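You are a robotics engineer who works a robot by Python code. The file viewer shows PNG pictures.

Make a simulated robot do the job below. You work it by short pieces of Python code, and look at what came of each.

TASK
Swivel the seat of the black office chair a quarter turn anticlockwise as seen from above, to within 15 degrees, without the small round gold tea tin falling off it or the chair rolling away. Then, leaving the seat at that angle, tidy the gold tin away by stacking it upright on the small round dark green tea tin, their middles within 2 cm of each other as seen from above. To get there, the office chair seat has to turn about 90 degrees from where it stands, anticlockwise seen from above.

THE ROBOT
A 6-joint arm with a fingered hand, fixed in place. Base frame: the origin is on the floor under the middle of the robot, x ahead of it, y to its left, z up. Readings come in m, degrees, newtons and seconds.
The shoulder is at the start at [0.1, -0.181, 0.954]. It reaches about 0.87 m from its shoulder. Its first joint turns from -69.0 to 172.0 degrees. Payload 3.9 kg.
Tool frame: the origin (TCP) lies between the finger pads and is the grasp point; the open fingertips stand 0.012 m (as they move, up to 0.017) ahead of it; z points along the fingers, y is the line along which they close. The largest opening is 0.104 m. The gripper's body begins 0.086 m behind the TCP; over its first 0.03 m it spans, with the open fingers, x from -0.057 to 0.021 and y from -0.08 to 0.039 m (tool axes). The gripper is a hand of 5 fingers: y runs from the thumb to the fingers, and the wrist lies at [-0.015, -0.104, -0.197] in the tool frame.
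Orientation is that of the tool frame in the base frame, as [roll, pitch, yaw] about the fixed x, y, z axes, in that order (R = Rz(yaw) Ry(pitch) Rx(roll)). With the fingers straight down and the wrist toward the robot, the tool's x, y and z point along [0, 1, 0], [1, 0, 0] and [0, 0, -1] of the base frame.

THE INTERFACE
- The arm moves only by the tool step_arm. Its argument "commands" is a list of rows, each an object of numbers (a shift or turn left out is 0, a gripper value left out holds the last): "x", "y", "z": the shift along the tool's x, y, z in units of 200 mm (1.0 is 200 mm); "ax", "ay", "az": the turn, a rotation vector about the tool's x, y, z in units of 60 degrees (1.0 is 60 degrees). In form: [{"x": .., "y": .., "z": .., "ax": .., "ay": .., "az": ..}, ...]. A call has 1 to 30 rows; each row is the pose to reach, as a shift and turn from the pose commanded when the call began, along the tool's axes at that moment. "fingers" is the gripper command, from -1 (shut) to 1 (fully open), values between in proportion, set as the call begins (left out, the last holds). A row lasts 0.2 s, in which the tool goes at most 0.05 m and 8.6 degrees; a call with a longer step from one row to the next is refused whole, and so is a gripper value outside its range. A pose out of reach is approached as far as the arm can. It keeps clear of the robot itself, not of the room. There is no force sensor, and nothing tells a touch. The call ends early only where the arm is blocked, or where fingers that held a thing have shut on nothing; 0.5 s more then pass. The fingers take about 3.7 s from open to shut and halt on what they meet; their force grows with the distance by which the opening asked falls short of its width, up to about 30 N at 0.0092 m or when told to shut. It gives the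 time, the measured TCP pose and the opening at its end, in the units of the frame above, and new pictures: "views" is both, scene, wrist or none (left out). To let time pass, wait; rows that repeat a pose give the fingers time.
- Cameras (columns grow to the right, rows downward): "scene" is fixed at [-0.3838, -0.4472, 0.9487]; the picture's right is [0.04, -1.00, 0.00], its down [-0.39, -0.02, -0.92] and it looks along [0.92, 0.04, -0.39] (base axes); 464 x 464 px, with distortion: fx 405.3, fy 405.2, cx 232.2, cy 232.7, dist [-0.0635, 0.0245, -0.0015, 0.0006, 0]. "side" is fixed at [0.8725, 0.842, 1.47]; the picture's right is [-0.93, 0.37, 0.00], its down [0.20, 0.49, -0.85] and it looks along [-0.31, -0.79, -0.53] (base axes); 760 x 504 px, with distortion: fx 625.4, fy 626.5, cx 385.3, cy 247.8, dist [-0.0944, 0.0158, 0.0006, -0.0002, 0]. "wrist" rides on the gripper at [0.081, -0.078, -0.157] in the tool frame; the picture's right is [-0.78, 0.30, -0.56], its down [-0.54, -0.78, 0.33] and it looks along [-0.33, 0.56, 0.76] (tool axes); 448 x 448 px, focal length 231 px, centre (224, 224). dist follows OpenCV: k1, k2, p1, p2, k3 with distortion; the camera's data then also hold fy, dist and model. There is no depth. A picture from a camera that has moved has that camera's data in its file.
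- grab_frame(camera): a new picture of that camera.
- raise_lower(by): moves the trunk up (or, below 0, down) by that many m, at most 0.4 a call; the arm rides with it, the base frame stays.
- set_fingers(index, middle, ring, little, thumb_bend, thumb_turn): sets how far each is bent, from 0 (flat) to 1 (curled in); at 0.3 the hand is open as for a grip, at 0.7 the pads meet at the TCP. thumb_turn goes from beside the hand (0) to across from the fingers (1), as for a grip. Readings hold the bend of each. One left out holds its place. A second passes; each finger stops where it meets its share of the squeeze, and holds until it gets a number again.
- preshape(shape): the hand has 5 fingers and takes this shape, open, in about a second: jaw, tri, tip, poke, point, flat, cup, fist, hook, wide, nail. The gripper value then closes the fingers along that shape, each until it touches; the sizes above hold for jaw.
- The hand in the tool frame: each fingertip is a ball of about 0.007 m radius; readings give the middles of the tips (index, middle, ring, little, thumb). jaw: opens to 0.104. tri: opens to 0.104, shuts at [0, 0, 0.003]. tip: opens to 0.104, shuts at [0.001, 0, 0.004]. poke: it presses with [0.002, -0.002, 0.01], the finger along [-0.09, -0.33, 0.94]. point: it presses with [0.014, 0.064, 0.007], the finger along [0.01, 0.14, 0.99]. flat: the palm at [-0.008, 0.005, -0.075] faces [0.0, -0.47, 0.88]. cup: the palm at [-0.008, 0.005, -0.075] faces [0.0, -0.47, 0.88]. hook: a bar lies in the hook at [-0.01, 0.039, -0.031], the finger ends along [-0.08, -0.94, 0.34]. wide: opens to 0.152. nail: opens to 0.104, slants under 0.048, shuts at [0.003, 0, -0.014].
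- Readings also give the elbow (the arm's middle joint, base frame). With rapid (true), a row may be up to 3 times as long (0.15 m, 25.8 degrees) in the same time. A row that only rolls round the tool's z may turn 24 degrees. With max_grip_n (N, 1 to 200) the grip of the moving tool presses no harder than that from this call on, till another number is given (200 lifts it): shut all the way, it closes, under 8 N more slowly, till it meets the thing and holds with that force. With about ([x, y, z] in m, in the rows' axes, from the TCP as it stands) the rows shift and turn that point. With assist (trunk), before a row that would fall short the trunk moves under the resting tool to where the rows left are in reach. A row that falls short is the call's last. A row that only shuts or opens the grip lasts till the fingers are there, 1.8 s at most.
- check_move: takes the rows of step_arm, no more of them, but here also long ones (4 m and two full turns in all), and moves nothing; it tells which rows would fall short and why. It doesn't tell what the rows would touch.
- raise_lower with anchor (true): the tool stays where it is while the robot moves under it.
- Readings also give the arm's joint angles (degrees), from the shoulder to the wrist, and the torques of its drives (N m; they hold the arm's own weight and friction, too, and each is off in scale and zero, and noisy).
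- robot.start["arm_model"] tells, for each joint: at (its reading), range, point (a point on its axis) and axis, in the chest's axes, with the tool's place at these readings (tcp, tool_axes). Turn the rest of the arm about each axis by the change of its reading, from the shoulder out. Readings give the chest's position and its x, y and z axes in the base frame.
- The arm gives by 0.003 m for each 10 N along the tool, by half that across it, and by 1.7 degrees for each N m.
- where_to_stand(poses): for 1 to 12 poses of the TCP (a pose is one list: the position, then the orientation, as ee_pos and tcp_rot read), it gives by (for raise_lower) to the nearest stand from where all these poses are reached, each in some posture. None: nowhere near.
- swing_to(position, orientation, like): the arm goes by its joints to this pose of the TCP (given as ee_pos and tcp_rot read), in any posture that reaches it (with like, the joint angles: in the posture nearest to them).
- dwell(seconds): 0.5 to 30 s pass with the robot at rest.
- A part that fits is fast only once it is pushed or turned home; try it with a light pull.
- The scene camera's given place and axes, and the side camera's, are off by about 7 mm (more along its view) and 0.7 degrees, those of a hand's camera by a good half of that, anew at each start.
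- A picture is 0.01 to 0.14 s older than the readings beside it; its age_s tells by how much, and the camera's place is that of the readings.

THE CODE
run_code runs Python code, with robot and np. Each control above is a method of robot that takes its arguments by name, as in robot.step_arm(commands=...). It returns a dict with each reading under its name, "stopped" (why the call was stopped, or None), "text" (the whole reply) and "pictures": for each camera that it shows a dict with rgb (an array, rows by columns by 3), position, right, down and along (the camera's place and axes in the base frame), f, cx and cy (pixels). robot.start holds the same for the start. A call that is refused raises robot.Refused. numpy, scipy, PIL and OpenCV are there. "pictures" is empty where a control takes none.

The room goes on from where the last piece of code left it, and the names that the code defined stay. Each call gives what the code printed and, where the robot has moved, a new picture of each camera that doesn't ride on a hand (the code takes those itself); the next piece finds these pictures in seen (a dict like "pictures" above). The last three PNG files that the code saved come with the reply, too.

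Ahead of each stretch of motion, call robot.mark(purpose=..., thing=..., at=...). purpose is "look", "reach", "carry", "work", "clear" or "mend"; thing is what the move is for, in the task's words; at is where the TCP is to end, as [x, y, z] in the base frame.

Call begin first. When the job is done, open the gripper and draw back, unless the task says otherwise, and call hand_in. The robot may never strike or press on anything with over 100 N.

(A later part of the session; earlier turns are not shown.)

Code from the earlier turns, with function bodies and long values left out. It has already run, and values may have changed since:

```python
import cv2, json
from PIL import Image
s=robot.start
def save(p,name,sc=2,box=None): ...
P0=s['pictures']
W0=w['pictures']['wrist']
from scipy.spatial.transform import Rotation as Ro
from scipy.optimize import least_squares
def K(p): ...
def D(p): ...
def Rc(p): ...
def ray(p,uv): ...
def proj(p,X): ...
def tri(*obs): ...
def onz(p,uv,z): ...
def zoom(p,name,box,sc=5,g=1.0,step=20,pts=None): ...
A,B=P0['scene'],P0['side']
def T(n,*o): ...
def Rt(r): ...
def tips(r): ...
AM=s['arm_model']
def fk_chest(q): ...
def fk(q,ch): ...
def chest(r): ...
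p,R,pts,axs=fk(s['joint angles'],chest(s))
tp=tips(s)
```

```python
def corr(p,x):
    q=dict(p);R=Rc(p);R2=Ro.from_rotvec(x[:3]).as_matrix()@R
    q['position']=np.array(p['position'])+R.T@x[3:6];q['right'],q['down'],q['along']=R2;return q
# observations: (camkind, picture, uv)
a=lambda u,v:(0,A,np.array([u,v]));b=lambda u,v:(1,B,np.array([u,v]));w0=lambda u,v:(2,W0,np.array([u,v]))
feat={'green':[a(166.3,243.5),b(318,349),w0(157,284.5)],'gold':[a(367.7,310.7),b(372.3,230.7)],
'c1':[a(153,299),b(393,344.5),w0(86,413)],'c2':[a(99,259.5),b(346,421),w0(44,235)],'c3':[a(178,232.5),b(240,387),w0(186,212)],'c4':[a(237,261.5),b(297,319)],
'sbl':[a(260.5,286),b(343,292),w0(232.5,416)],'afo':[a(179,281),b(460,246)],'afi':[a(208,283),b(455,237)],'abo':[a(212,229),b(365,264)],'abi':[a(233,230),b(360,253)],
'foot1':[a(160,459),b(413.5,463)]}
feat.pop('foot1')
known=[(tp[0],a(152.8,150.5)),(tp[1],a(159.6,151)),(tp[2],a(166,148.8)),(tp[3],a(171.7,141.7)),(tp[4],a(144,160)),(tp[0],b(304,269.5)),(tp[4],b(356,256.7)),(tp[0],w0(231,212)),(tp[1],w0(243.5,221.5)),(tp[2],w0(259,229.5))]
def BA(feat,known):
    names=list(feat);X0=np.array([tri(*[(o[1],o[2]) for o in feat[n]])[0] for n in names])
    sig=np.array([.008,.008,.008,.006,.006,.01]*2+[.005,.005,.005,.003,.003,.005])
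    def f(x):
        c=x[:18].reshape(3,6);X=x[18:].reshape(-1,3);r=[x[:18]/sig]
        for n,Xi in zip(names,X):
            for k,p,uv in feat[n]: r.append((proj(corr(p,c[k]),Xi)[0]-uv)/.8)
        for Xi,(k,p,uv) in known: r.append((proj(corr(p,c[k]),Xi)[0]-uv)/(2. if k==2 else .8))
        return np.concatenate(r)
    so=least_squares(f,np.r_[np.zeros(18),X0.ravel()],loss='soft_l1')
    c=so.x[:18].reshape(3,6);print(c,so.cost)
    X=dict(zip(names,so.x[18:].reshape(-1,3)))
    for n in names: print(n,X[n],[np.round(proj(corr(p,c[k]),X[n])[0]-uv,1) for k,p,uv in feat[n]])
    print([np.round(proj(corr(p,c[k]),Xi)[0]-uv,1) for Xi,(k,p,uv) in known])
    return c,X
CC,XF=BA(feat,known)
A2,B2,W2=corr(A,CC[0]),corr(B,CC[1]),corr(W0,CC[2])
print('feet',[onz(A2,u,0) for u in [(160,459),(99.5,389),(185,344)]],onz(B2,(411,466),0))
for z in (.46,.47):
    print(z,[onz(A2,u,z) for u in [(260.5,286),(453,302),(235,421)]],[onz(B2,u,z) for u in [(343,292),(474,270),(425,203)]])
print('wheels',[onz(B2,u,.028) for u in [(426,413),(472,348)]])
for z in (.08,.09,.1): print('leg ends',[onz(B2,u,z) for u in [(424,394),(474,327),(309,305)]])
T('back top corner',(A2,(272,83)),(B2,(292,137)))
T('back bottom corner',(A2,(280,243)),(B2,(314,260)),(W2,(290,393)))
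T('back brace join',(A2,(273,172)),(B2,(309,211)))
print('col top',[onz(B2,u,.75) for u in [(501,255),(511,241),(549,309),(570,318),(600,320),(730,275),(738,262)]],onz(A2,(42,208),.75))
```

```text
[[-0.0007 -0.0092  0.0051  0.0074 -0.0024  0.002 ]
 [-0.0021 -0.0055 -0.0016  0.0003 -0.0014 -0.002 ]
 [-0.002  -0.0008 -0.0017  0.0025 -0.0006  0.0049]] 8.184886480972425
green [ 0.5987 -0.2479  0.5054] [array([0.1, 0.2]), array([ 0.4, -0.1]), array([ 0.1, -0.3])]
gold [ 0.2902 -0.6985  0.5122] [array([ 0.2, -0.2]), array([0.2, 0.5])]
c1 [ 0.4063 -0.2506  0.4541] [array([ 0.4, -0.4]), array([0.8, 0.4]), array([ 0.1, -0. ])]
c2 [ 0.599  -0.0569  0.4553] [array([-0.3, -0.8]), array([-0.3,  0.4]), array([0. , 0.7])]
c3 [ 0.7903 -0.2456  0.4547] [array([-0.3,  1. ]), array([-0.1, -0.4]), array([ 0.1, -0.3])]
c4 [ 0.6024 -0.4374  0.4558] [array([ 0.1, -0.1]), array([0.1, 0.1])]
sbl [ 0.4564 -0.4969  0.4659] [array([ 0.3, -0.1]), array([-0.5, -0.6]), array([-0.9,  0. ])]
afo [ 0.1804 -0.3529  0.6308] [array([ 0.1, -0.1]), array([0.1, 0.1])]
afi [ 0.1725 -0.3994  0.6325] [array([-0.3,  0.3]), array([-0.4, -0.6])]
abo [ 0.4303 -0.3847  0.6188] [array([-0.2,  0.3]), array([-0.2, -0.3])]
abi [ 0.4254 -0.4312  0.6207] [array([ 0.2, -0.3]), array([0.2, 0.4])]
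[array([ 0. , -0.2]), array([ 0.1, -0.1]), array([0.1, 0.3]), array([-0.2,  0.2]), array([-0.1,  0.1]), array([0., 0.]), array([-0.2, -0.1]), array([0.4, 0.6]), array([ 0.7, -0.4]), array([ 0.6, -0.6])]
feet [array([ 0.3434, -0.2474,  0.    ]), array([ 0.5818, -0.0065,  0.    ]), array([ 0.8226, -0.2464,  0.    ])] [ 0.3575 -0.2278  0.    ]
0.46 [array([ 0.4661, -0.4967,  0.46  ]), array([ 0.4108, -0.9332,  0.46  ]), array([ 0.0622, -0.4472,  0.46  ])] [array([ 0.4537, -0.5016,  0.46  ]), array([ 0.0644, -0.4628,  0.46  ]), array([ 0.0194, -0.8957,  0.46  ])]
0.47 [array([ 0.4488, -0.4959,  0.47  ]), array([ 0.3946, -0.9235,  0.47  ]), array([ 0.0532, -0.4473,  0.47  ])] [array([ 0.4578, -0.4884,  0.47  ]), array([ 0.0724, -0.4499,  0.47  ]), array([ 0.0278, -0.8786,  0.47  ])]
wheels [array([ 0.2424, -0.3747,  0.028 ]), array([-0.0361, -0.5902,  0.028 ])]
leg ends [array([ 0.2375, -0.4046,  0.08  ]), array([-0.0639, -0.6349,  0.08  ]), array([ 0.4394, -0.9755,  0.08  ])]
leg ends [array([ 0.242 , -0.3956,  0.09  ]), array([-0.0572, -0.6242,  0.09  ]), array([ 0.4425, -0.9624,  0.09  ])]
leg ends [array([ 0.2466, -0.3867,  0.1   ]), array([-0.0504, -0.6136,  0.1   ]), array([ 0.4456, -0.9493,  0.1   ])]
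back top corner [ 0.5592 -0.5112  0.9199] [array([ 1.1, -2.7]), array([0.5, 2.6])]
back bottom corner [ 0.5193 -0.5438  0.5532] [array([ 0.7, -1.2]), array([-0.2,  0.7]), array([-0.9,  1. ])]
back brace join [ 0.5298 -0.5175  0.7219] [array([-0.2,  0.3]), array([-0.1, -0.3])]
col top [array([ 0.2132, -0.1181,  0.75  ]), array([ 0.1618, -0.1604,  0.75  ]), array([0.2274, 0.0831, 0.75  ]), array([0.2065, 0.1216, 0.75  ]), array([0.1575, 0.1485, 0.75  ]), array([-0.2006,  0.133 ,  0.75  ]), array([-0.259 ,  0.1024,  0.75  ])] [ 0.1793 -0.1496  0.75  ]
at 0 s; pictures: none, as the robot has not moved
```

```python
AX=np.array([.260,-.694,0]);H0=-7.3
def cf(P,ang=0,ax=None):
    ax=AX if ax is None else ax
    return np.atleast_2d(P)@Ro.from_euler('z',H0+ang,degrees=True).as_matrix().T+ax
def tocf(P,ang=0): return (np.atleast_2d(P)-AX)@Ro.from_euler('z',H0+ang,degrees=True).as_matrix()
def onv(p,uv,v):
    o,d=ray(p,uv);o2=tocf(o)[0];d2=tocf(o+d)[0]-o2;return o2+d2*(v-o2[1])/d2[1]
def onu(p,uv,u):
    o,d=ray(p,uv);o2=tocf(o)[0];d2=tocf(o+d)[0]-o2;return o2+d2*(u-o2[0])/d2[0]
print('col',onv(B2,(383.5,318),0))
print('spine',onv(B2,(286,289),0),onv(B2,(297,289),0),onv(B2,(278,222),0),'brace mid',onv(B2,(276,200),0))
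print('top mid',onv(B2,(267,120),0),onv(A2,(374,91),0),'bottom mid',onv(A2,(354,252),0))
print('near edge',[onv(B2,u,.21) for u in [(292,137),(299,150),(304,180),(309,205),(317,240),(316,258)]])
print('far',[onv(B2,u,-.2) for u in [(273,84),(280,95),(285,120)]])
print('sceneedge',[onu(A2,u,uu) for u,uu in [((288,78),.28),((269,100),.27),((278,150),.26),((275,220),.24),((285,246),.235),((374,91),.32),((354,252),.26),((455,200),.245),((440,250),.235)]])
print('far arm',onv(B2,(319,161),-.33),onv(B2,(322,167),-.28))
print('near arm',[onv(B2,u,.33) for u in [(460,246),(460,251),(408,249),(408,254),(365,264),(366,268)]])
print('support',[onv(B2,u,.305) for u in [(378,266),(385,285),(400,305)]],onv(B2,(405,311),.25))
def poly(P,r,ds=.02):
    P=np.array(P,float);o=[]
    for p,q in zip(P[:-1],P[1:]):
        n=max(1,int(np.ceil(np.linalg.norm(q-p)/ds)))
        o+=[np.r_[p+(q-p)*t,r] for t in np.linspace(0,1,n+1)]
    return np.array(o)
def sym(S): return np.vstack([S,S*[1,-1,1,1]])
back=sym(np.vstack([poly([(.32,0,.895),(.305,.09,.91),(.285,.17,.928),(.275,.21,.915),(.268,.218,.88),(.258,.2,.78),(.24,.205,.61),(.238,.18,.56),(.26,0,.55)],.016),
 poly([(.255,.21,.72),(.31,.16,.69),(.345,.07,.66),(.35,0,.65)],.014),poly([(.35,.025,.65),(.35,.02,.37)],.02)]))
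zoom(A2,'a.png',(150,50,464,400),3,.6,20,cf(back[:,:3]))
zoom(B2,'b.png',(230,60,420,320),4,.55,20,cf(back[:,:3]))
```

```text
col [-0.0039  0.      0.1716]
spine [0.3082 0.     0.3463] [0.2744 0.     0.3403] [0.3119 0.     0.5845] brace mid [0.3114 0.     0.656 ]
top mid [0.3147 0.     0.8943] [0.2967 0.     0.9018] bottom mid [0.2804 0.     0.5214]
near edge [array([0.2732, 0.21  , 0.9227]), array([0.2589, 0.21  , 0.8882]), array([0.252 , 0.21  , 0.8084]), array([0.244 , 0.21  , 0.7382]), array([0.2295, 0.21  , 0.6335]), array([0.2352, 0.21  , 0.5789])]
far [array([ 0.2755, -0.2   ,  0.9295]), array([ 0.258 , -0.2   ,  0.8949]), array([ 0.2492, -0.2   ,  0.8169])]
sceneedge [array([0.28  , 0.1877, 0.9251]), array([0.27  , 0.2265, 0.8786]), array([0.26  , 0.2008, 0.7706]), array([0.24  , 0.1985, 0.6079]), array([0.235 , 0.1709, 0.5445]), array([ 0.32  , -0.0038,  0.9006]), array([0.26  , 0.0034, 0.5306]), array([ 0.245 , -0.1966,  0.681 ]), array([ 0.235 , -0.1848,  0.5626])]
far arm [ 0.1349 -0.33    0.6148] [ 0.1332 -0.28    0.6145]
near arm [array([-0.1211,  0.33  ,  0.6325]), array([-0.1222,  0.33  ,  0.6172]), array([0.0184, 0.33  , 0.6452]), array([0.0181, 0.33  , 0.6304]), array([0.1294, 0.33  , 0.6187]), array([0.127 , 0.33  , 0.6063])]
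support [array([0.0899, 0.305 , 0.5902]), array([0.0713, 0.305 , 0.5276]), array([0.0294, 0.305 , 0.4544])] [-0.002   0.25    0.3872]
at 0 s; pictures: a.png, b.png
```

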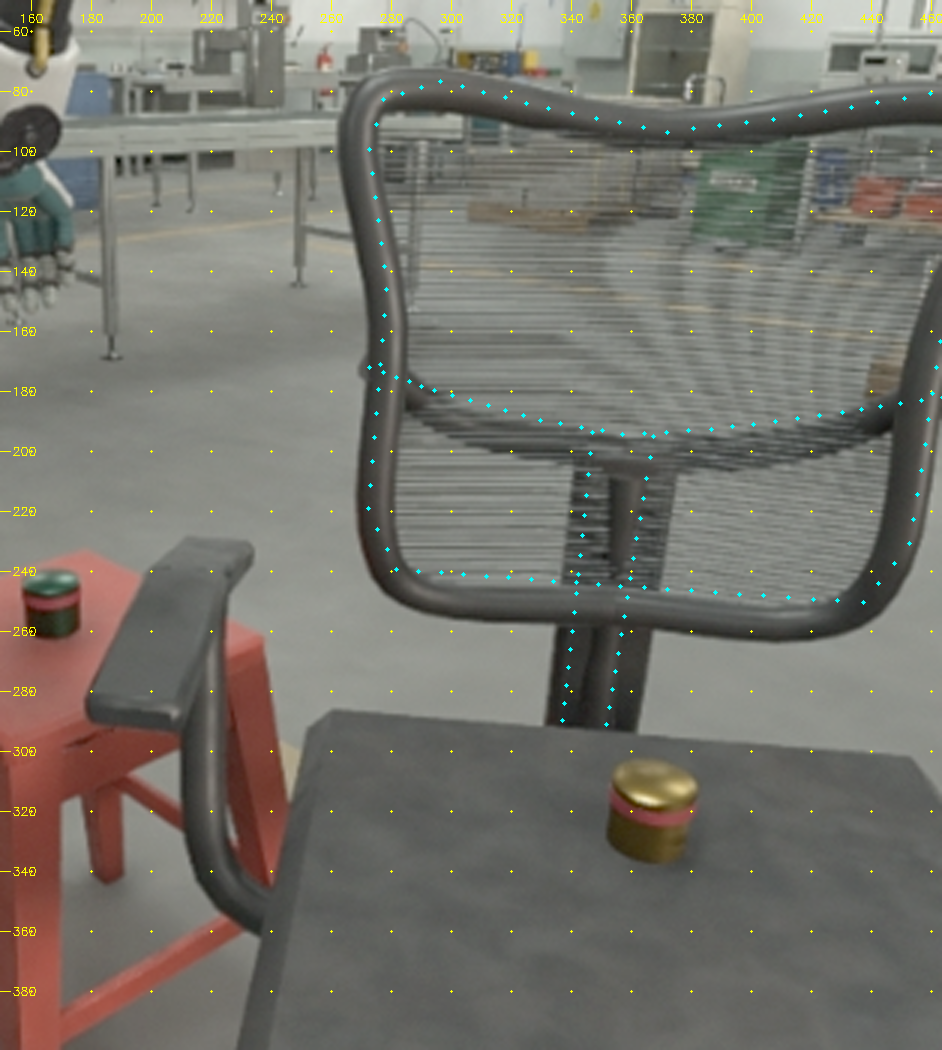

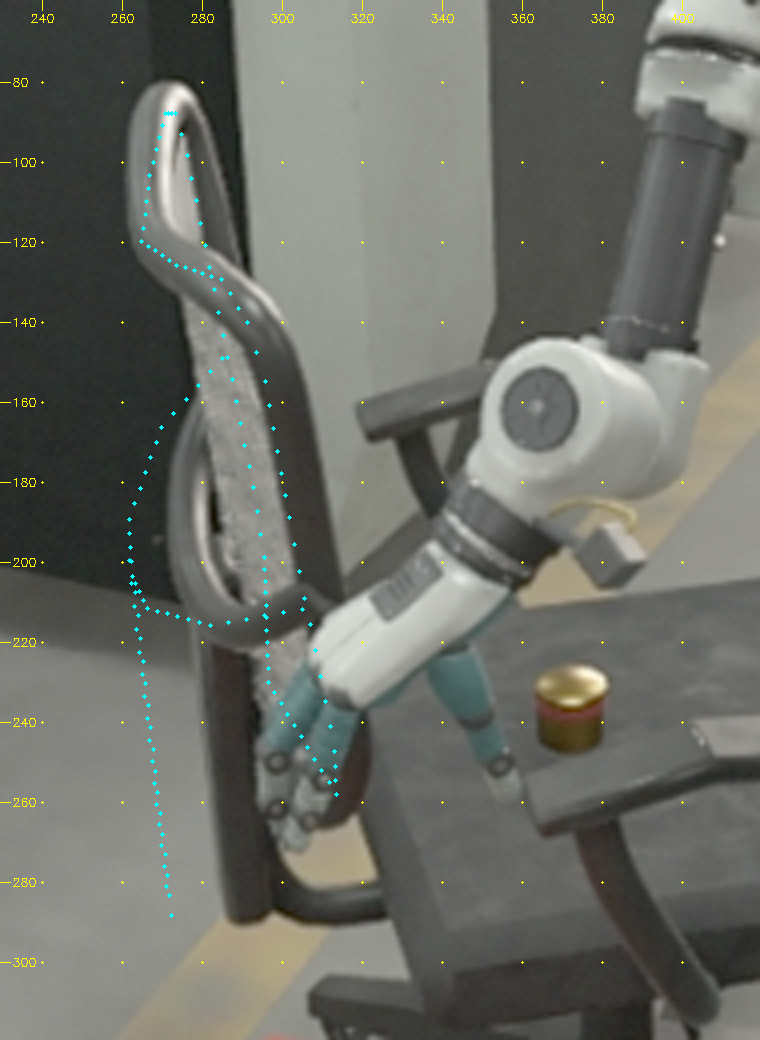

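```python
for ps in ([[.6,-.248,.53,180,0,90]],[[.26,-.66,.49,180,0,90]],[[.6,-.25,1.3,180,0,90]],[[.6,-.25,.25,180,0,90]],[[-.05,-.7,.63,180,0,0]]):
    r=robot.where_to_stand(poses=ps);print(r)
r=robot.check_move(commands=[{'z':-1},{'z':-3},{'z':-5}]);print(r)
```

```text
{'stopped': None, 'text': 'by: 0.1', 'by': 0.1, 'pictures': {}}
{'stopped': None, 'text': 'by: None', 'by': None, 'pictures': {}}
{'stopped': None, 'text': 'by: None', 'by': None, 'pictures': {}}
{'stopped': None, 'text': 'by: None', 'by': None, 'pictures': {}}
{'stopped': None, 'text': 'by: None', 'by': None, 'pictures': {}}
{'stopped': None, 'text': 'would fall short: row 1, 2, 3 (row 1: joint 2 at its end (1 is at the shoulder); short by 0.176 m and 0.0 degrees; no clear posture reaches the last pose from here; with assist the robot looks for a place from which the rows are in reach)\nfingertips at the last pose, as now bent (base frame): [[0.622, -0.222, 1.752], [0.623, -0.239, 1.751], [0.623, -0.256, 1.755], [0.621, -0.271, 1.774], [0.505, -0.228, 1.753]]', 'would fall short': 'row 1, 2, 3 (row 1: joint 2 at its end (1 is at the shoulder); short by 0.176 m and 0.0 degrees; no clear posture reaches the last pose from here; with assist the robot looks for a place from which the rows are in reach)', 'fingertips at the last pose, as now bent (base frame)': [[0.622, -0.222, 1.752], [0.623, -0.239, 1.751], [0.623, -0.256, 1.755], [0.621, -0.271, 1.774], [0.505, -0.228, 1.753]], 'pictures': {}}
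at 0 s; pictures: scene, side
```

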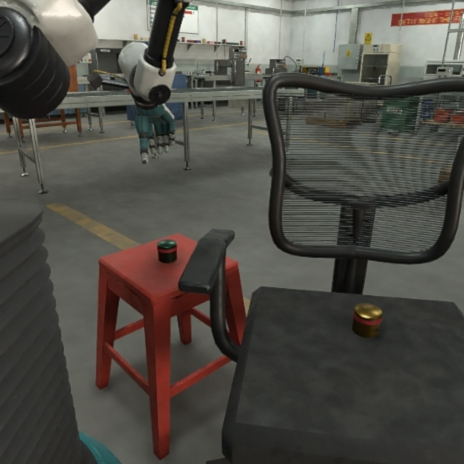

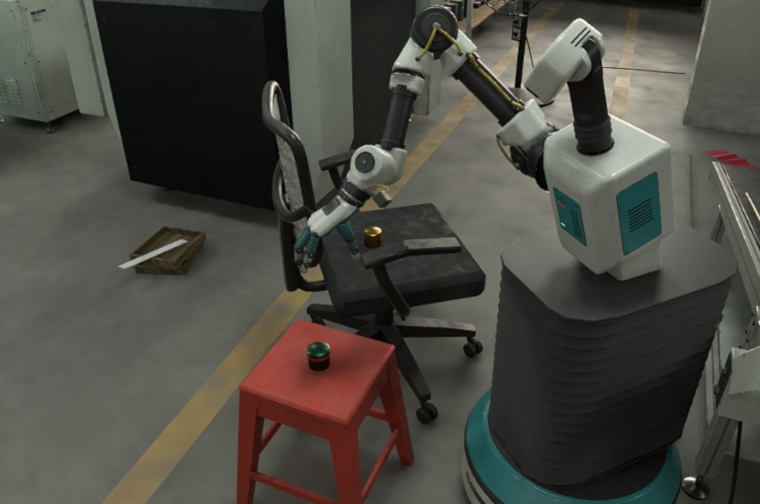

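```python
import time
JI=[0,1,3,4,5,6]
aa=np.array(AM['axis'])[JI];aa/=np.linalg.norm(aa,axis=1)[:,None];pp=np.array(AM['point'])[JI];q0=np.array(AM['at'])[JI]
LO,HI=np.array(AM['range'])[JI].T
Rtool0=Ro.from_matrix(np.array(AM['tool_axes']).T).as_matrix();ptool0=np.array(AM['tcp'])
KK=[np.array([[0,-a[2],a[1]],[a[2],0,-a[0]],[-a[1],a[0],0]]) for a in aa]
def FK(Q,ch):
    Q=np.atleast_2d(Q);n=len(Q);R=np.broadcast_to(ch[1],(n,3,3));t=np.broadcast_to(ch[0],(n,3));P=[];Ax=[];Ts=[]
    for i in range(6):
        P.append(R@pp[i]+t);Ax.append(R@aa[i])
        th=np.radians(Q[:,i]-q0[i])[:,None,None]
        Ri=np.eye(3)+np.sin(th)*KK[i]+(1-np.cos(th))*(KK[i]@KK[i])
        R2=R@Ri;t=t+R@pp[i]-R2@pp[i];R=R2;Ts.append((R,t))
    return R@ptool0+t,R@Rtool0,np.stack(P,1),np.stack(Ax,1),Ts
def IK(p,R,Q,ch,it=40,lim=True):
    Q=np.atleast_2d(Q).astype(float).copy()
    for k in range(it):
        pc,Rcur,P,Ax,_=FK(Q,ch)
        e=np.c_[p-pc,.25*Ro.from_matrix(R@Rcur.transpose(0,2,1)).as_rotvec()]
        if np.abs(e).max()<1e-5:break
        J=np.concatenate([np.cross(Ax,pc[:,None]-P),.25*Ax],2).transpose(0,2,1)
        JT=J.transpose(0,2,1)
        d=(JT@np.linalg.solve(J@JT+(1e-5+.1*(e**2).sum(1))[:,None,None]*np.eye(6),e[...,None]))[...,0]
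        d=np.degrees(d);d*=np.minimum(1,30/(np.abs(d).max(1,keepdims=True)+1e-9))
        Q=Q+d
        if lim:Q=np.clip(Q,LO,HI)
    return Q,np.linalg.norm(e,axis=1)
rng=np.random.default_rng(0)
def allIK(p,R,ch,n=60):
    Q,e=IK(np.array(p),R,rng.uniform(LO,HI,(n,6)),ch,60);out=[]
    for q in Q[e<1e-3]:
        if all(np.abs(q-o).max()>3 for o in out):out.append(q)
    return out
def chest(r): return np.array(r['chest position']),Ro.from_matrix(np.array(r['chest axes']).T).as_matrix()
CH0=chest(s)
def E(*e): return Ro.from_euler('xyz',e,degrees=True).as_matrix()
def eul(R): return Ro.from_matrix(R).as_euler('xyz',degrees=True)
# arm spheres in start pose (base) -> chest frame, by link
pc,Rcur,P,Ax,_=FK(q0,CH0);pc,Rcur,P,Ax=pc[0],Rcur[0],P[0],Ax[0]
w5=P[3]+Ax[3]*np.dot(P[4]-P[3],Ax[3]);e5=P[3]+Ax[3]*np.dot(P[2]-P[3],Ax[3])
print(w5,e5,P[2],np.linalg.norm(P[2]-P[1]),np.linalg.norm(w5-e5))
tl=lambda L:np.array(L)@Rcur.T+pc
p3=pts[2]
links=[(1,poly([P[1],p3],.062,.03)),(1,poly([p3,P[2]],.042,.03)),(1,poly([P[2]-Ax[2]*.02,P[2]+Ax[2]*.02],.056,.04)),
(2,poly([e5,P[3]],.046,.03)),(3,poly([P[3],w5-Ax[3]*.05],.034,.03)),(3,poly([w5-Ax[3]*.04,w5],.042,.04)),
(4,poly([w5,P[4]+Ax[4]*.025],.045,.03)),(4,poly([P[4],P[5]+Ax[5]*.02],.04,.03)),
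(5,poly(tl([(.02,-.075,-.16),(.095,-.085,-.168)]),.02)),
(5,poly(tl([(-.002,-.04,-.115),(.003,.02,-.075)]),.024)),(5,poly(tl([(-.03,-.04,-.115),(-.04,.02,-.08)]),.024))]
def fingers(op):
    y=op/2+.007
    return np.vstack([poly([(.006,.025,-.07),(.006,.03+y*.55,-.03),(.006,y,.003)],.009,.015),poly([(-.028,.025,-.07),(-.028,.03+y*.55,-.03),(-.028,y,0)],.009,.015),poly([(-.045,.025,-.07),(-.043,y,-.018)],.009,.015),poly([(0,-.035,-.085),(0,-.03-y*.45,-.035),(0,-y,.002)],.011,.015)])
LK=[(i,np.c_[(S[:,:3]-CH0[0])@CH0[1],S[:,3]]) for i,S in links]
LID=np.concatenate([[j]*len(S) for j,(i,S) in enumerate(LK)])
def armS(Q,ch):
    pc,Rcur,P,Ax,Ts=FK(Q,ch)
    C=np.concatenate([S[:,:3]@Ts[i][0].transpose(0,2,1)+Ts[i][1][:,None] for i,S in LK],1)
    return C,np.concatenate([S[:,3] for i,S in LK]),pc,Rcur
def drawS(p,name,C,r,sc=2):
    im=cv2.resize(p['rgb'],None,fx=sc,fy=sc,interpolation=cv2.INTER_CUBIC)
    for c,rr,uv in zip(C,r,proj(p,C)):
        d=np.dot(c-p['position'],p['along'])
        if d>.05 and np.abs(uv).max()<3000: cv2.circle(im,tuple(int(x) for x in (uv+.5)*sc),int(rr/d*p['f']*sc),(0,255,255),1)
    Image.fromarray(im).save(name)
C,r_,_,_=armS(q0,CH0);drawS(A2,'a.png',C[0],r_);drawS(B2,'b.png',C[0],r_)
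for p_,R_ in [((.6,-.248,.53),E(180,0,90)),((.26,-.66,.49),E(180,0,90)),((.26,-.66,.49),E(180,0,45)),((.26,-.66,.49),E(180,0,0)),((-.05,-.7,.63),E(180,0,0)),((.25,-.38,.63),E(180,0,0))]:
    print(p_,eul(R_))
    for q in allIK(p_,R_,CH0): print('  ',q.round(0),FK(q,CH0)[2][0,2])
```

```text
[ 0.4169 -0.2717  0.9211] [ 0.298  -0.375   1.1801] [ 0.2719 -0.3622  1.1732] 0.33229662953451694 0.30312562919710934
(0.6, -0.248, 0.53) [180.   0.  90.]
   [ 33.   4. 100.   4. -76.   1.] [ 0.2037 -0.2025  0.638 ]
(0.26, -0.66, 0.49) [180.   0.  90.]
(0.26, -0.66, 0.49) [180.   0.  45.]
(0.26, -0.66, 0.49) [180.   0.   0.]
(-0.05, -0.7, 0.63) [180.   0.   0.]
(0.25, -0.38, 0.63) [180.   0.   0.]
at 0 s; pictures: a.png, b.png
```

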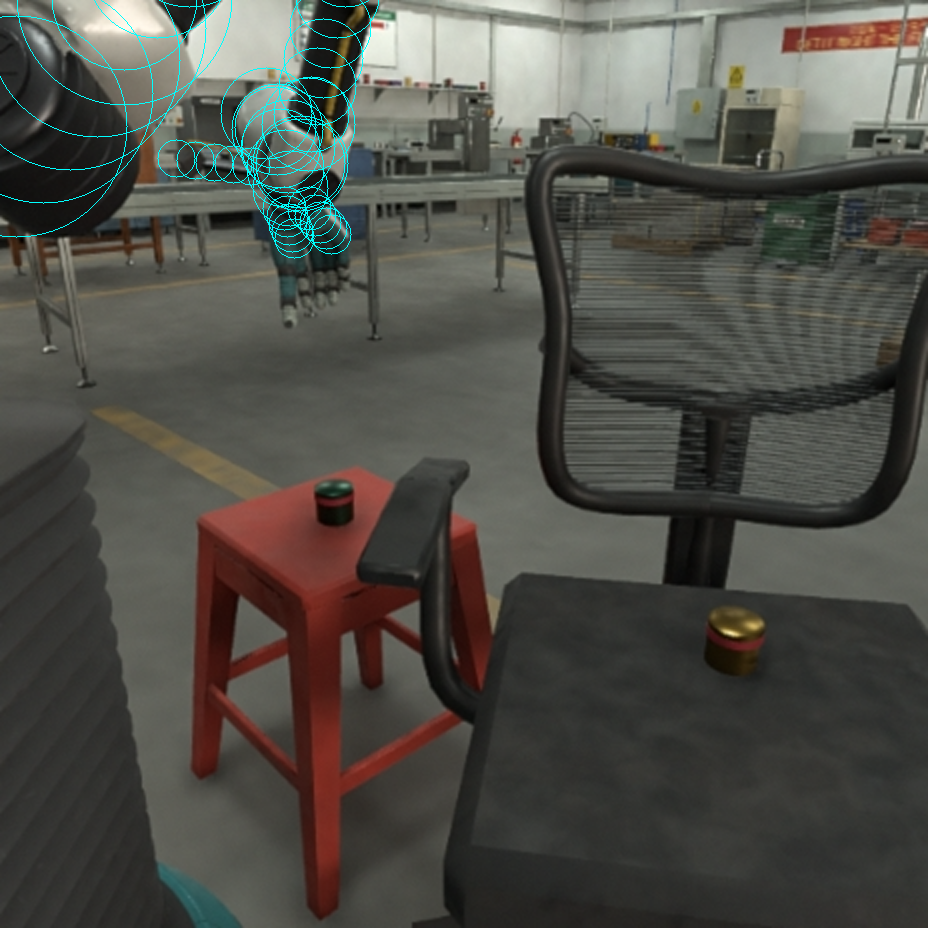

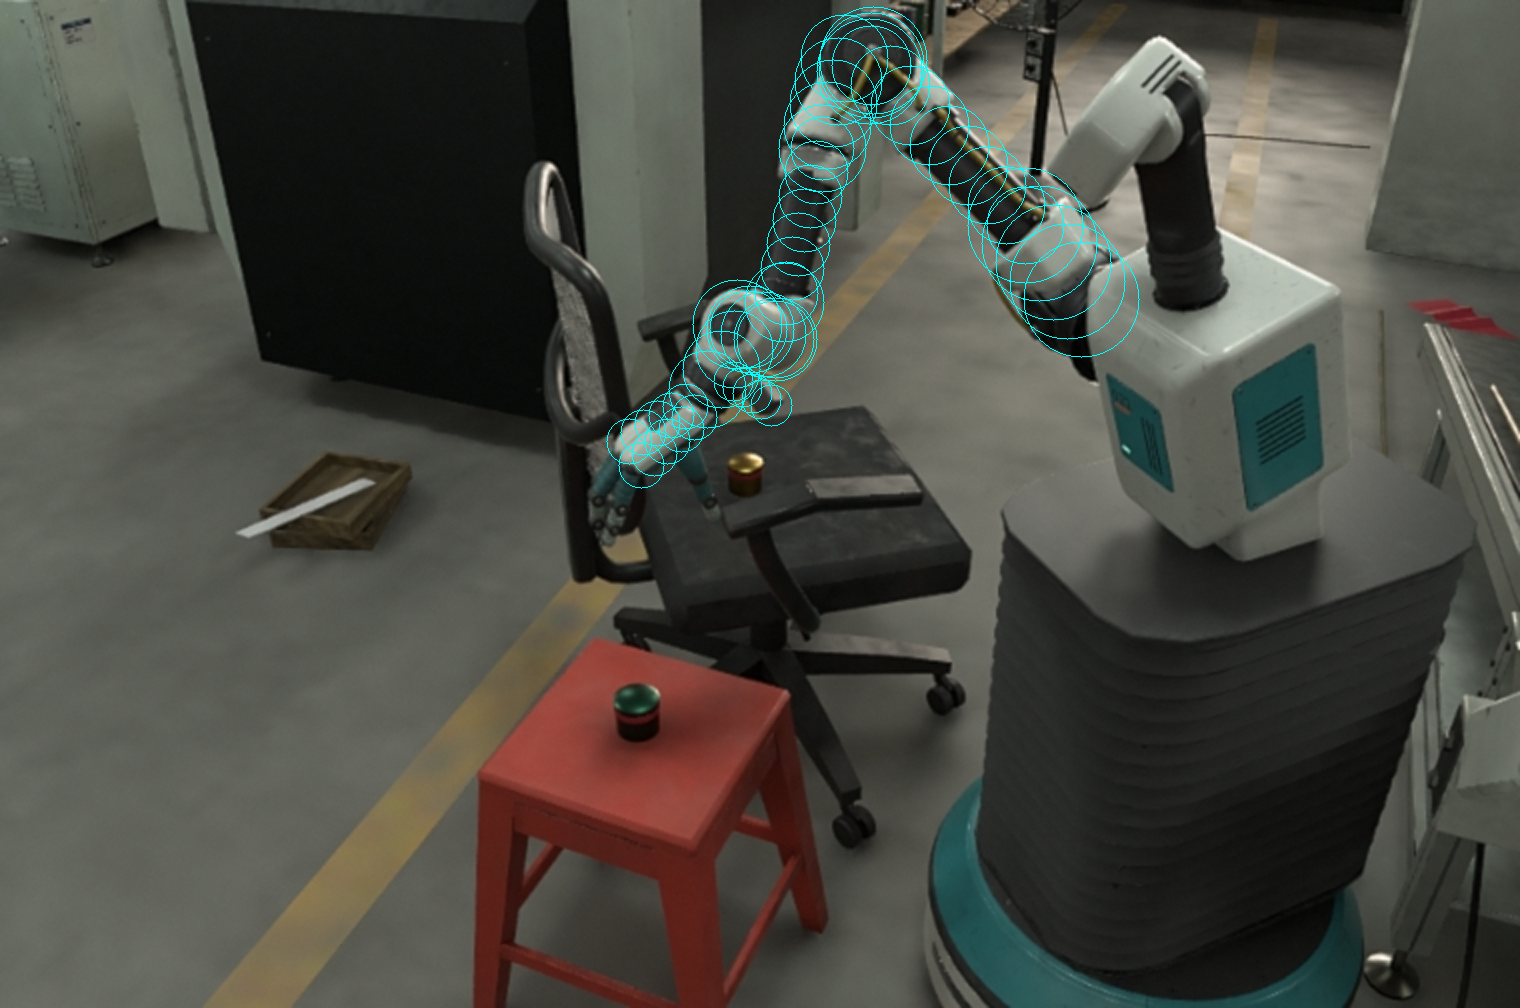

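```python
t0=time.time()
for qq in ([165,20,30,0,-20,0],[125,20,30,0,-20,0]):
    p,R,P,_,_=FK(np.array(qq,float),CH0);p=p[0];R=R[0];d=P[0,4]-P[0,1];d/=np.linalg.norm(d);print(p,d)
    out=[]
    for k in np.arange(-.04,.40,.02):
        out.append((round(k,2),robot.where_to_stand(poses=[list(map(float,np.r_[p+d*k,eul(R)]))])['by']))
        if time.time()-t0>100:break
    print([(float(a_),b_) for a_,b_ in out],time.time()-t0)
```

```text
[ 0.4133 -0.5094  1.6698] [ 0.303  -0.4218  0.8545]
[(-0.04, 0.1), (-0.02, 0.2), (0.0, 0.2), (0.02, 0.2), (0.04, 0.2), (0.06, 0.3), (0.08, 0.3), (0.1, 0.3), (0.12, 0.3), (0.14, 0.3), (0.16, 0.3), (0.18, 0.3), (0.2, None), (0.22, None), (0.24, None), (0.26, None), (0.28, None), (0.3, None), (0.32, None), (0.34, None), (0.36, None), (0.38, None)] 1.7072160243988037
[ 0.8008 -0.5095  1.3013] [ 0.7814 -0.4219  0.4598]
[(-0.04, 0.1), (-0.02, 0.1), (0.0, None), (0.02, None), (0.04, None), (0.06, None), (0.08, None), (0.1, None), (0.12, None), (0.14, None), (0.16, None), (0.18, None), (0.2, None), (0.22, None), (0.24, None), (0.26, None), (0.28, None), (0.3, None), (0.32, None), (0.34, None), (0.36, None), (0.38, None)] 3.4095230102539062
at 0 s; pictures: scene, side
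```

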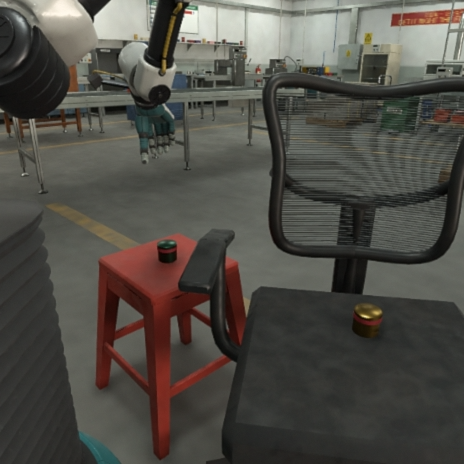

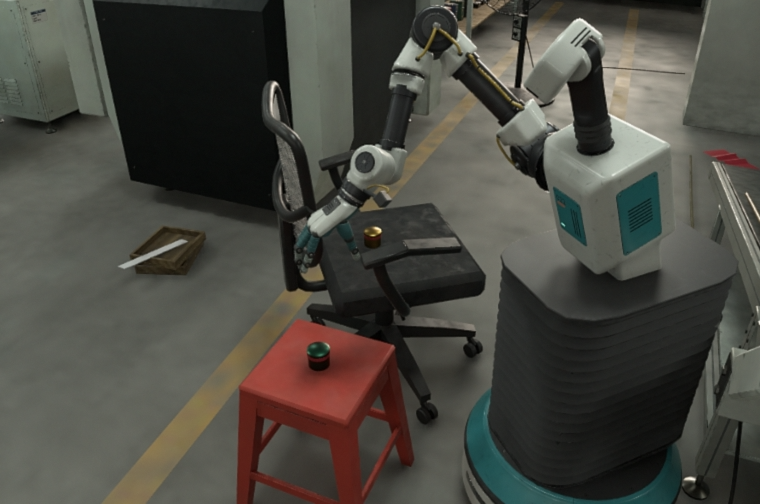

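```python
PL=lambda p,R:list(map(float,np.r_[p,eul(R)]))
p,R,P,_,_=FK(np.array([165,20,30,0,-20,0.]),CH0);d=P[0,4]-P[0,1];d/=np.linalg.norm(d)
force={0:[],.1:[PL(p[0]-.04*d,R[0])],.2:[PL(p[0]+.02*d,R[0])],.3:[PL(p[0]+.12*d,R[0])]}
SH0=P[0,1].copy()
def ok(h,p,R):
    b_=robot.where_to_stand(poses=force[h]+[PL(p,R)])['by'];return b_ is not None and abs(b_-h)<1e-6
def bis(f,lo,hi,n=9):
    if not f(lo): return None
    for _ in range(n):
        m=(lo+hi)/2
        if f(m):lo=m
        else:hi=m
    return lo
for h in force:
    res=[]
    for q1 in (20,60,100,140):
        p,R,P,_,_=FK(np.array([q1,25,25,0,-20,0.]),CH0);p=p[0];R=R[0];d=P[0,4]-P[0,1];d[1]=0;d/=np.linalg.norm(d)
        k=bis(lambda k:ok(h,p+[0,0,h]+d*k,R),-.14,.12);res.append((d.round(2),k))
    # tilt by joint-1 lower limit
    def g(q1):
        p,R,P,_,_=FK(np.array([-q1,30,50,0,-20,0.]),CH0);return ok(h,p[0]+[0,0,h],R[0])
    print(h,res,bis(g,20,110))
```

```text
0 [(array([ 0.23,  0.  , -0.97]), -0.02269531250000001), (array([ 0.8,  0. , -0.6]), -0.02269531250000001), (array([1.  , 0.  , 0.06]), -0.02218750000000001), (array([0.73, 0.  , 0.69]), -0.1323828125)] 67.63671875
0.1 [(array([ 0.23,  0.  , -0.97]), -0.09125000000000001), (array([ 0.8,  0. , -0.6]), -0.10597656250000001), (array([1.  , 0.  , 0.06]), -0.061796875000000015), (array([0.73, 0.  , 0.69]), None)] None
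0.2 [(array([ 0.23,  0.  , -0.97]), -0.1354296875), (array([ 0.8,  0. , -0.6]), None), (array([1.  , 0.  , 0.06]), -0.09125000000000001), (array([0.73, 0.  , 0.69]), None)] None
0.3 [(array([ 0.23,  0.  , -0.97]), -0.1354296875), (array([ 0.8,  0. , -0.6]), None), (array([1.  , 0.  , 0.06]), -0.10800781250000001), (array([0.73, 0.  , 0.69]), -0.06992187500000002)] None
at 0 s; pictures: scene, side
```

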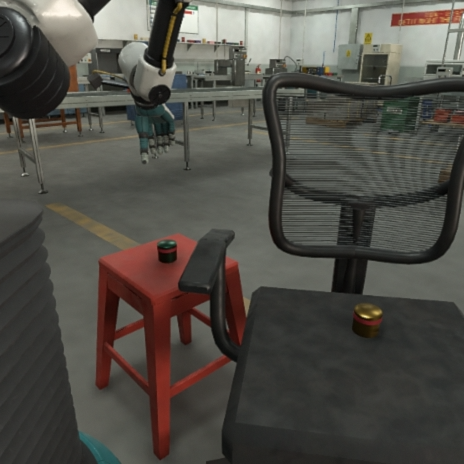

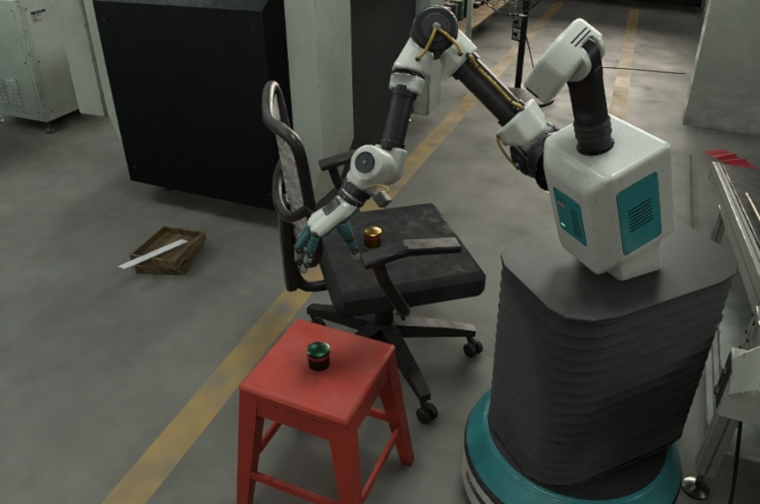

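```python
def CHh(h):
    dt=min(20.5,80*h);R=Ro.from_euler('y',-dt,degrees=True).as_matrix()@CH0[1]
    sh=SH0+[-.005*dt,0,h];return sh-R@pp[1],R
frame=[(.312,0,.897),(.30,.09,.91),(.282,.17,.928),(.27,.21,.915),(.26,.22,.88),(.25,.2,.78),(.232,.2,.61),(.235,.175,.545),(.26,0,.53)]
mesh=[poly([(u0,0,z),((u0*.75+u1*.25),.1,z),(u1,.19,z)],.008,.03) for z,u0,u1 in [(.87,.305,.26),(.83,.295,.255),(.79,.285,.25),(.75,.275,.245),(.7,.265,.24),(.65,.26,.235),(.6,.26,.232),(.56,.26,.235)]]
CS=sym(np.vstack([poly(frame,.016),poly([(.25,.21,.72),(.29,.16,.69),(.31,.07,.66),(.315,0,.65)],.015),poly([(.315,.025,.65),(.305,.022,.36)],.02),poly([(.095,.305,.6),(.071,.305,.528),(.03,.305,.454),(0,.25,.39)],.015)]+mesh))
def sdbox(X,lo,hi):
    lo=np.array(lo);hi=np.array(hi);q=np.abs(X-(lo+hi)/2)-(hi-lo)/2
    return np.linalg.norm(np.maximum(q,0),axis=-1)+np.minimum(q.max(-1),0)
from scipy.spatial import cKDTree
TR=cKDTree(CS[:,:3])
def env(X,ang,near=True,seat=True):
    sh=X.shape[:-1];X=X.reshape(-1,3)
    an=np.radians(H0+np.broadcast_to(np.array(ang,float).reshape((-1,)+(1,)*(len(sh)-1)),sh).ravel());Y=X-AX
    Y=np.c_[Y[:,0]*np.cos(an)+Y[:,1]*np.sin(an),-Y[:,0]*np.sin(an)+Y[:,1]*np.cos(an),Y[:,2]]
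    d,i=TR.query(Y);o={'back':d-CS[i,3]}
    if near:o['near']=sdbox(Y,(-.125,.28,.605),(.132,.331,.646))
    o['far']=sdbox(Y,(-.125,-.331,.605),(.132,-.28,.646))
    if seat:o['seat']=sdbox(Y,(-.26,-.24,.38),(.19,.24,.468))
    Z=(X-[.599,-.247,0])@Ro.from_euler('z',45.5,degrees=True).as_matrix()
    o['stool']=sdbox(Z,(-.14,-.14,0),(.14,.14,.457))
    Zc=X.copy();oc=np.maximum(sdbox(Zc,(-.25,-.16,0),(.225,.16,.75)),(np.abs(X[:,0]+.012)+np.abs(X[:,1])-.345)*.707)
    o['col']=oc
    return {k:v.reshape(sh) for k,v in o.items()}
def clear(Q,ch,ang,op=None,extra=None,**kw):
    C,r,pc,Rcur=armS(Q,ch)
    o={k:(v-r).min(1) for k,v in env(C,ang).items()}
    if op is not None:
        F=fingers(op)
        if extra is not None:F=np.vstack([F,extra])
        X=F[:,:3]@Rcur.transpose(0,2,1)+pc[:,None]
        for k,v in env(X,ang,**kw).items():o[k]=np.minimum(o[k],(v-F[:,3]).min(1))
    return o
def Rg(az,tx=0,ty=0):
    # tool y along azimuth az; then tilt about tool x, tool y
    return E(180,0,90+az)@Ro.from_euler('XY',[tx,ty],degrees=True).as_matrix()
GOLD_CF=tocf(XF['gold'])[0];print(GOLD_CF)
def search(p,ch,ang,azs=range(-180,180,15),txs=(-50,-40,-30,-20,-10,0,10,20),tys=(-40,-30,-20,-10,0,10,20,30,40)):
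    G=np.array([(a_,b_,c_) for a_ in azs for b_ in txs for c_ in tys]);Rs=np.array([Rg(*g) for g in G]);res=[]
    for sd in ([-40,60,60,0,-30,0],[-40,60,60,90,40,-60],[-40,60,60,-90,40,60],[-40,120,60,0,-30,60],[20,10,80,0,-60,0],[-40,60,60,-60,-50,60],[-40,60,60,60,-50,-60]):
        Q,e=IK(np.array(p),Rs,np.tile(sd,(len(G),1)),ch,40);m=e<1e-3
        if m.any():
            o=clear(Q[m],ch,ang);c=np.min(list(o.values()),0)
            res.append(np.c_[G[m],Q[m],c*1000])
    if not res:return np.zeros((0,10))
    return np.unique(np.vstack(res).round(0),axis=0)
t0=time.time();RES={}
for h in (-.08,0,.05,.1,.15):
    ang=88;g=cf(GOLD_CF,ang)[0];g[2]=.492
    res=search(g,CHh(h),ang);RES[h]=res
    print(h,len(res),time.time()-t0)
    for tl_ in (0,15,25,35,60):
        m=res[np.hypot(res[:,1],res[:,2])<=tl_]
        if len(m):print(' ',tl_,m[np.argsort(-m[:,-1])[:2]].astype(int).tolist())
```

```text
[ 0.0305 -0.0006  0.5122]
-0.08 658 1.4607396125793457
  0 [[75, 0, 0, -3, 85, 45, 138, -89, -132, -28], [105, 0, 0, 22, 75, 47, 102, -108, -147, -28]]
  15 [[150, 0, 10, -31, 106, 72, 122, -78, -171, -26], [75, 0, 0, -3, 85, 45, 138, -89, -132, -28]]
  25 [[150, 0, 10, -31, 106, 72, 122, -78, -171, -26], [-180, -10, 20, -36, 107, 66, -84, 78, -8, -27]]
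  35 [[30, -30, -10, -34, 68, 46, 24, 80, 32, -23], [150, 0, 10, -31, 106, 72, 122, -78, -171, -26]]
  60 [[-30, -30, 40, -35, 63, 56, 44, 70, 68, -4], [15, -40, 0, -21, 60, 38, 20, 84, 44, -6]]
0 1100 3.044407844543457
  0 [[-165, 0, 0, -61, 120, 74, 120, -52, 158, -14], [-150, 0, 0, -53, 112, 85, 93, -52, 163, -16]]
  15 [[0, -10, 10, -28, 66, 48, 2, 51, 70, -11], [-105, -10, -10, -56, 115, 75, -109, 49, -46, -13]]
  25 [[15, -20, -10, -38, 67, 61, 30, 48, 27, -1], [0, -20, 10, -19, 59, 41, 2, 60, 64, -1]]
  35 [[-75, -30, 10, -38, 61, 88, -38, -57, 157, 12], [-15, -30, 10, -36, 61, 65, 46, 47, 36, 9]]
  60 [[-60, -40, 30, -36, 59, 85, 100, 55, 6, 19], [-45, -40, 20, -39, 60, 82, 91, 52, 7, 17]]
0.05 1216 4.652875900268555
  0 [[-60, 0, 0, -39, 70, 82, 2, -27, 117, 19], [-45, 0, 0, -41, 71, 73, -25, -9, 134, 19]]
  15 [[-75, -10, 10, -34, 61, 82, -17, -36, 141, 33], [-60, -10, 0, -36, 63, 81, -19, -32, 129, 30]]
  25 [[-75, -10, 20, -37, 61, 74, -41, -26, 172, 36], [-60, -20, 0, -32, 56, 78, -37, -37, 137, 36]]
  35 [[-15, -30, -10, -34, 59, 78, 83, 33, -15, 37], [-60, -20, 0, -32, 56, 78, -37, -37, 137, 36]]
  60 [[-15, -30, -10, -34, 59, 78, 83, 33, -15, 37], [-75, -10, 20, -37, 61, 74, -41, -26, 172, 36]]
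0.1 948 6.242072343826294
  0 [[-45, 0, 0, -20, 53, 70, 18, -18, 66, 39], [-30, 0, 0, -21, 56, 70, 48, -12, 28, 37]]
  15 [[-60, 0, 10, -21, 52, 69, 11, -17, 90, 43], [-45, -10, 0, -22, 54, 56, -71, -5, 155, 42]]
  25 [[-15, -20, -10, -24, 52, 70, 72, 14, -14, 50], [0, -10, -20, -24, 53, 70, 50, 7, -10, 49]]
  35 [[-15, -20, -10, -24, 52, 70, 72, 14, -14, 50], [0, -10, -20, -24, 53, 70, 51, 7, -10, 49]]
  60 [[-15, -20, -10, -24, 52, 70, 72, 14, -14, 50], [0, -10, -20, -24, 53, 70, 51, 7, -10, 49]]
0.15 583 7.6701555252075195
  0 [[-45, 0, 0, -7, 44, 55, 27, -18, 41, 7], [-30, 0, 0, -6, 48, 55, 65, -17, -5, 4]]
  15 [[-30, -10, 0, -11, 46, 57, 71, -4, -10, 20], [-15, -10, -10, -10, 51, 56, 113, -8, -64, 18]]
  25 [[-30, -20, -10, -13, 47, 61, 121, 12, -64, 29], [-45, -20, 0, -13, 48, 60, 136, 15, -64, 27]]
  35 [[-30, -20, -10, -13, 47, 61, 121, 12, -64, 29], [0, -10, -30, -14, 46, 62, 93, 5, -68, 28]]
  60 [[-30, -20, -10, -13, 47, 61, 121, 12, -64, 29], [0, -10, -30, -14, 46, 62, 93, 5, -68, 28]]
at 0 s; pictures: none, as the robot has not moved
```

```python
Rz=lambda a:Ro.from_euler('z',a,degrees=True).as_matrix()
def sv(Q,ch):
    pc,Rcur,P,Ax,_=FK(Q,ch)
    J=np.concatenate([np.cross(Ax,pc[:,None]-P),.25*Ax],2);return np.linalg.svd(J,compute_uv=False)[:,-1]
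def arcsearch(G,pcf,Rcf,ch,end=88,seeds=None):
    out=[]
    for sd in seeds or ([-30,30,100,0,-50,60],[-30,30,100,90,50,-30],[-30,30,100,-90,50,120],[-30,30,100,-60,-50,140],[-30,30,100,140,50,-90]):
        Q=np.tile(sd,(len(G),1)).astype(float);idx=np.arange(len(G));cl=np.full(len(G),1.);mj=np.zeros(len(G));ml=np.full(len(G),999.);ms=np.full(len(G),9.);Qs=np.zeros((len(G),6))
        for k,ang in enumerate(np.linspace(0,end,19)):
            Q2,e=IK(cf(pcf[idx],ang),Rz(H0+ang)@Rcf[idx],Q,ch,40 if k==0 else 12);m=e<1e-3
            if k:mj[idx]=np.maximum(mj[idx],np.abs(Q2-Q).max(1))
            else:Qs[idx]=Q2
            idx=idx[m];Q=Q2[m]
            if not len(idx):break
            cl[idx]=np.minimum(cl[idx],np.min(list(clear(Q,ch,ang).values()),0));ml[idx]=np.minimum(ml[idx],np.minimum(Q-LO,HI-Q).min(1));ms[idx]=np.minimum(ms[idx],sv(Q,ch))
        if len(idx):out.append(np.c_[G[idx],Qs[idx],Q,cl[idx]*1000,mj[idx],ml[idx],ms[idx]*1000])
    return np.unique(np.vstack(out).round(0),axis=0).astype(int) if out else np.zeros((0,G.shape[1]+16),int)
G=np.array([(u,az,tx,ty) for u in(-90,-50,-10,40,90) for az in(-90,90) for tx in(-30,-20,-10,0,10,20,30) for ty in range(-60,61,10)])
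pcf=np.array([(g[0]/1000,.305,.625) for g in G]);Rcf=np.array([Rg(*g[1:]) for g in G])
np.set_printoptions(linewidth=200)
for h in(.1,.13,.16,.2,.25):
    res=arcsearch(G,pcf,Rcf,CHh(h));print(h,len(res))
    res=res[(res[:,-4]>15)&(res[:,-2]>3)]
    print(res[np.argsort(-res[:,-1])[:5]]);print(res[np.argsort(np.hypot(res[:,2],res[:,3]))[:6]])
```

```text
0.1 15
[[ -50   90  -30   10   -8   56   63  -56   99   58  -26   72   44 -123   99  -34   27    7    6   34]
 [  90   90  -30  -20    4   50   56  -51   85   44  -37   73   55  -92  108  -38   25    6    6   33]
 [ -10   90  -30    0   -6   56   62  -52   93   53  -29   73   47 -113  103  -37   30    7    8   32]
 [  40   90  -30  -10   -1   54   60  -51   89   49  -34   74   51 -101  106  -37   29    7    8   31]
 [ -50   90  -30    0  -21   61   70  -42   86   47  -11   69   30 -132  103  -49   17   10    5   30]]
[[ -50   90  -30    0  -21   61   70  -42   86   47  -11   69   30 -132  103  -49   17   10    5   30]
 [ -10   90  -30    0   -6   56   62  -52   93   53  -29   73   47 -113  103  -37   30    7    8   32]
 [  40   90  -30    0   10   50   51  -63  101   56  -45   79   61  -96   97  -24   30    5    4   25]
 [ -50   90  -30   10   -8   56   63  -56   99   58  -26   72   44 -123   99  -34   27    7    6   34]
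 [  40   90  -30  -10   -1   54   60  -51   89   49  -34   74   51 -101  106  -37   29    7    8   31]
 [  90   90  -30  -10   15   48   47  -63   96   51  -49   81   65  -85   98  -26   29    6    6   20]]
0.13 21
[[  90   90  -20  -30   -5   50   64  -50   68   35  -31   68   44  -94  108  -52   21    8    7   39]
 [ -90   90  -20   20   -9   55   65  -69   99   66  -27   70   42 -126   86  -27   20    6   13   37]
 [ -50   90  -20   20    3   51   57  -77  105   67  -39   74   55 -116   86  -16   20    5    7   36]
 [  40   90  -20  -20  -12   55   69  -49   70   41  -28   69   40 -101  104  -51   27    9   11   30]
 [ -50   90  -20   10   -9   55   65  -65   92   62  -33   72   46 -113   89  -31   29    7   19   28]]
[[ -50   90  -20    0  -21   60   73  -52   79   52  -20   69   32 -119   94  -47   32    9   15   19]
 [ -10   90  -20    0   -7   55   65  -61   86   56  -37   74   48 -103   92  -35   32    7   17   22]
 [  40   90  -20    0    8   50   54  -72   94   58  -55   82   63  -86   83  -23   32    6    9   10]
 [ -50   90  -20   10   -9   55   65  -65   92   62  -33   72   46 -113   89  -31   29    7   19   28]
 [ -10   90  -20   10    4   51   57  -73   99   63  -46   78   58 -102   85  -20   29    5   12   25]
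 [ -10   90  -20  -10  -19   59   72  -49   73   46  -23   69   34 -111  100  -51   31    9   15   21]]
0.16 47
[[ -10   90  -20   10    9   46   47  -81  101   59  -31   68   52 -119   93  -24   29    5    7   48]
 [  90   90  -20  -10   18   43   39  -78   91   47  -38   69   60  -99   97  -28   31    5   12   46]
 [  90   90  -20  -20    8   45   48  -67   81   41  -30   66   50 -101  104  -41   27    6   11   46]
 [  40   90  -20    0   13   45   44  -80   96   53  -35   69   57 -108   95  -26   32    5   10   46]
 [  40   90  -20  -10    3   47   53  -68   86   48  -27   66   46 -109  100  -39   31    6   12   44]]
[[ -10   90  -10    0   -7   53   67  -73   80   61  -44   73   50  -94   80  -35   32    7    5   11]
 [ -90   90  -10   10  -20   58   74  -68   80   65  -22   67   30 -118   80  -42   29    9    9   20]
 [ -10   90  -10  -10  -18   57   74  -62   67   52  -30   69   36 -100   89  -51   31    9    4   10]
 [ -50   90  -10   10   -8   53   67  -76   87   67  -40   72   47 -105   78  -29   29    6   12   24]
 [ -10   90  -10   10    3   49   59  -84   93   67  -52   77   59  -96   73  -19   29    5    9   20]
 [  40   90  -10  -10   -3   51   64  -73   76   55  -50   75   55  -84   81  -38   31    6    5   11]]
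0.2 93
[[ -50   90  -10   20    8   43   46  -97  101   65  -28   63   46 -128   80  -19   19    6   11   55]
 [ -10   90  -10   10    9   43   47  -93   95   61  -33   65   50 -117   82  -23   29    6   16   53]
 [  40   90  -10    0   13   42   43  -91   89   54  -37   66   55 -107   85  -26   32    6   20   52]
 [  90   90  -10  -10   17   40   39  -89   84   47  -40   66   59  -99   87  -29   31    6   22   52]
 [ -10   90  -10   20   20   40   34 -105  103   61  -35   65   58 -125   82  -10   19    7    7   51]]
[[ -50   90    0    0  -16   52   73  -83   71   66  -29   65   31 -103   75  -49   30    9    9   34]
 [ -10   90    0    0   -5   48   66  -89   77   66  -44   69   48  -94   71  -37   30    7   10   35]
 [  40   90    0    0    8   43   56  -97   83   64  -57   74   63  -87   64  -25   30    6    8   33]
 [ -90   90    0   10  -17   52   73  -85   78   72  -23   64   26 -113   70  -44   27   10   12   33]
 [ -10   90  -10    0   -1   46   56  -82   84   57  -26   64   39 -115   86  -39   32    7   24   45]
 [ -10   90    0   10    4   45   58  -98   89   70  -50   72   57  -99   65  -20   27    7   12   41]]
0.25 179
[[ -10   90   20   10    4   37   62 -125   83   81  -55   64   55  -91   43  -27   19   11    6   63]
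 [ -10   90   10   10    6   38   53 -115   84   72  -44   63   51 -104   58  -24   23    9   18   63]
 [  40   90   10    0   10   37   50 -114   78   65  -49   64   57  -95   59  -30   26    8   15   62]
 [  40   90   20   10   16   34   49 -131   84   76  -62   68   68  -97   39  -11   19   10    4   62]
 [  90   90   10  -10   14   36   45 -112   71   56  -51   64   61  -88   62  -36   24    8   14   61]]
[[ -10   90    0    0    1   40   51  -98   79   58  -24   58   32 -115   76  -43   30    8   30   44]
 [  40   90    0    0   14   37   37 -105   82   54  -36   60   50 -109   75  -29   30    7   28   60]
 [  90   90    0    0   35   34    9 -116   79   42  -42   61   63 -109   75  -18   30   18    7   14]
 [ -10   90  -10    0    7   39   37  -92   86   47   -3   55   15 -138   82  -49   32   11   13   18]
 [ -10   90    0   10   10   38   41 -107   88   61  -31   60   44 -119   72  -26   27    7   23   59]
 [  40   90    0  -10    5   39   47  -95   73   49  -29   58   38 -107   81  -46   28    8   30   49]]
at 0 s; pictures: none, as the robot has not moved
```

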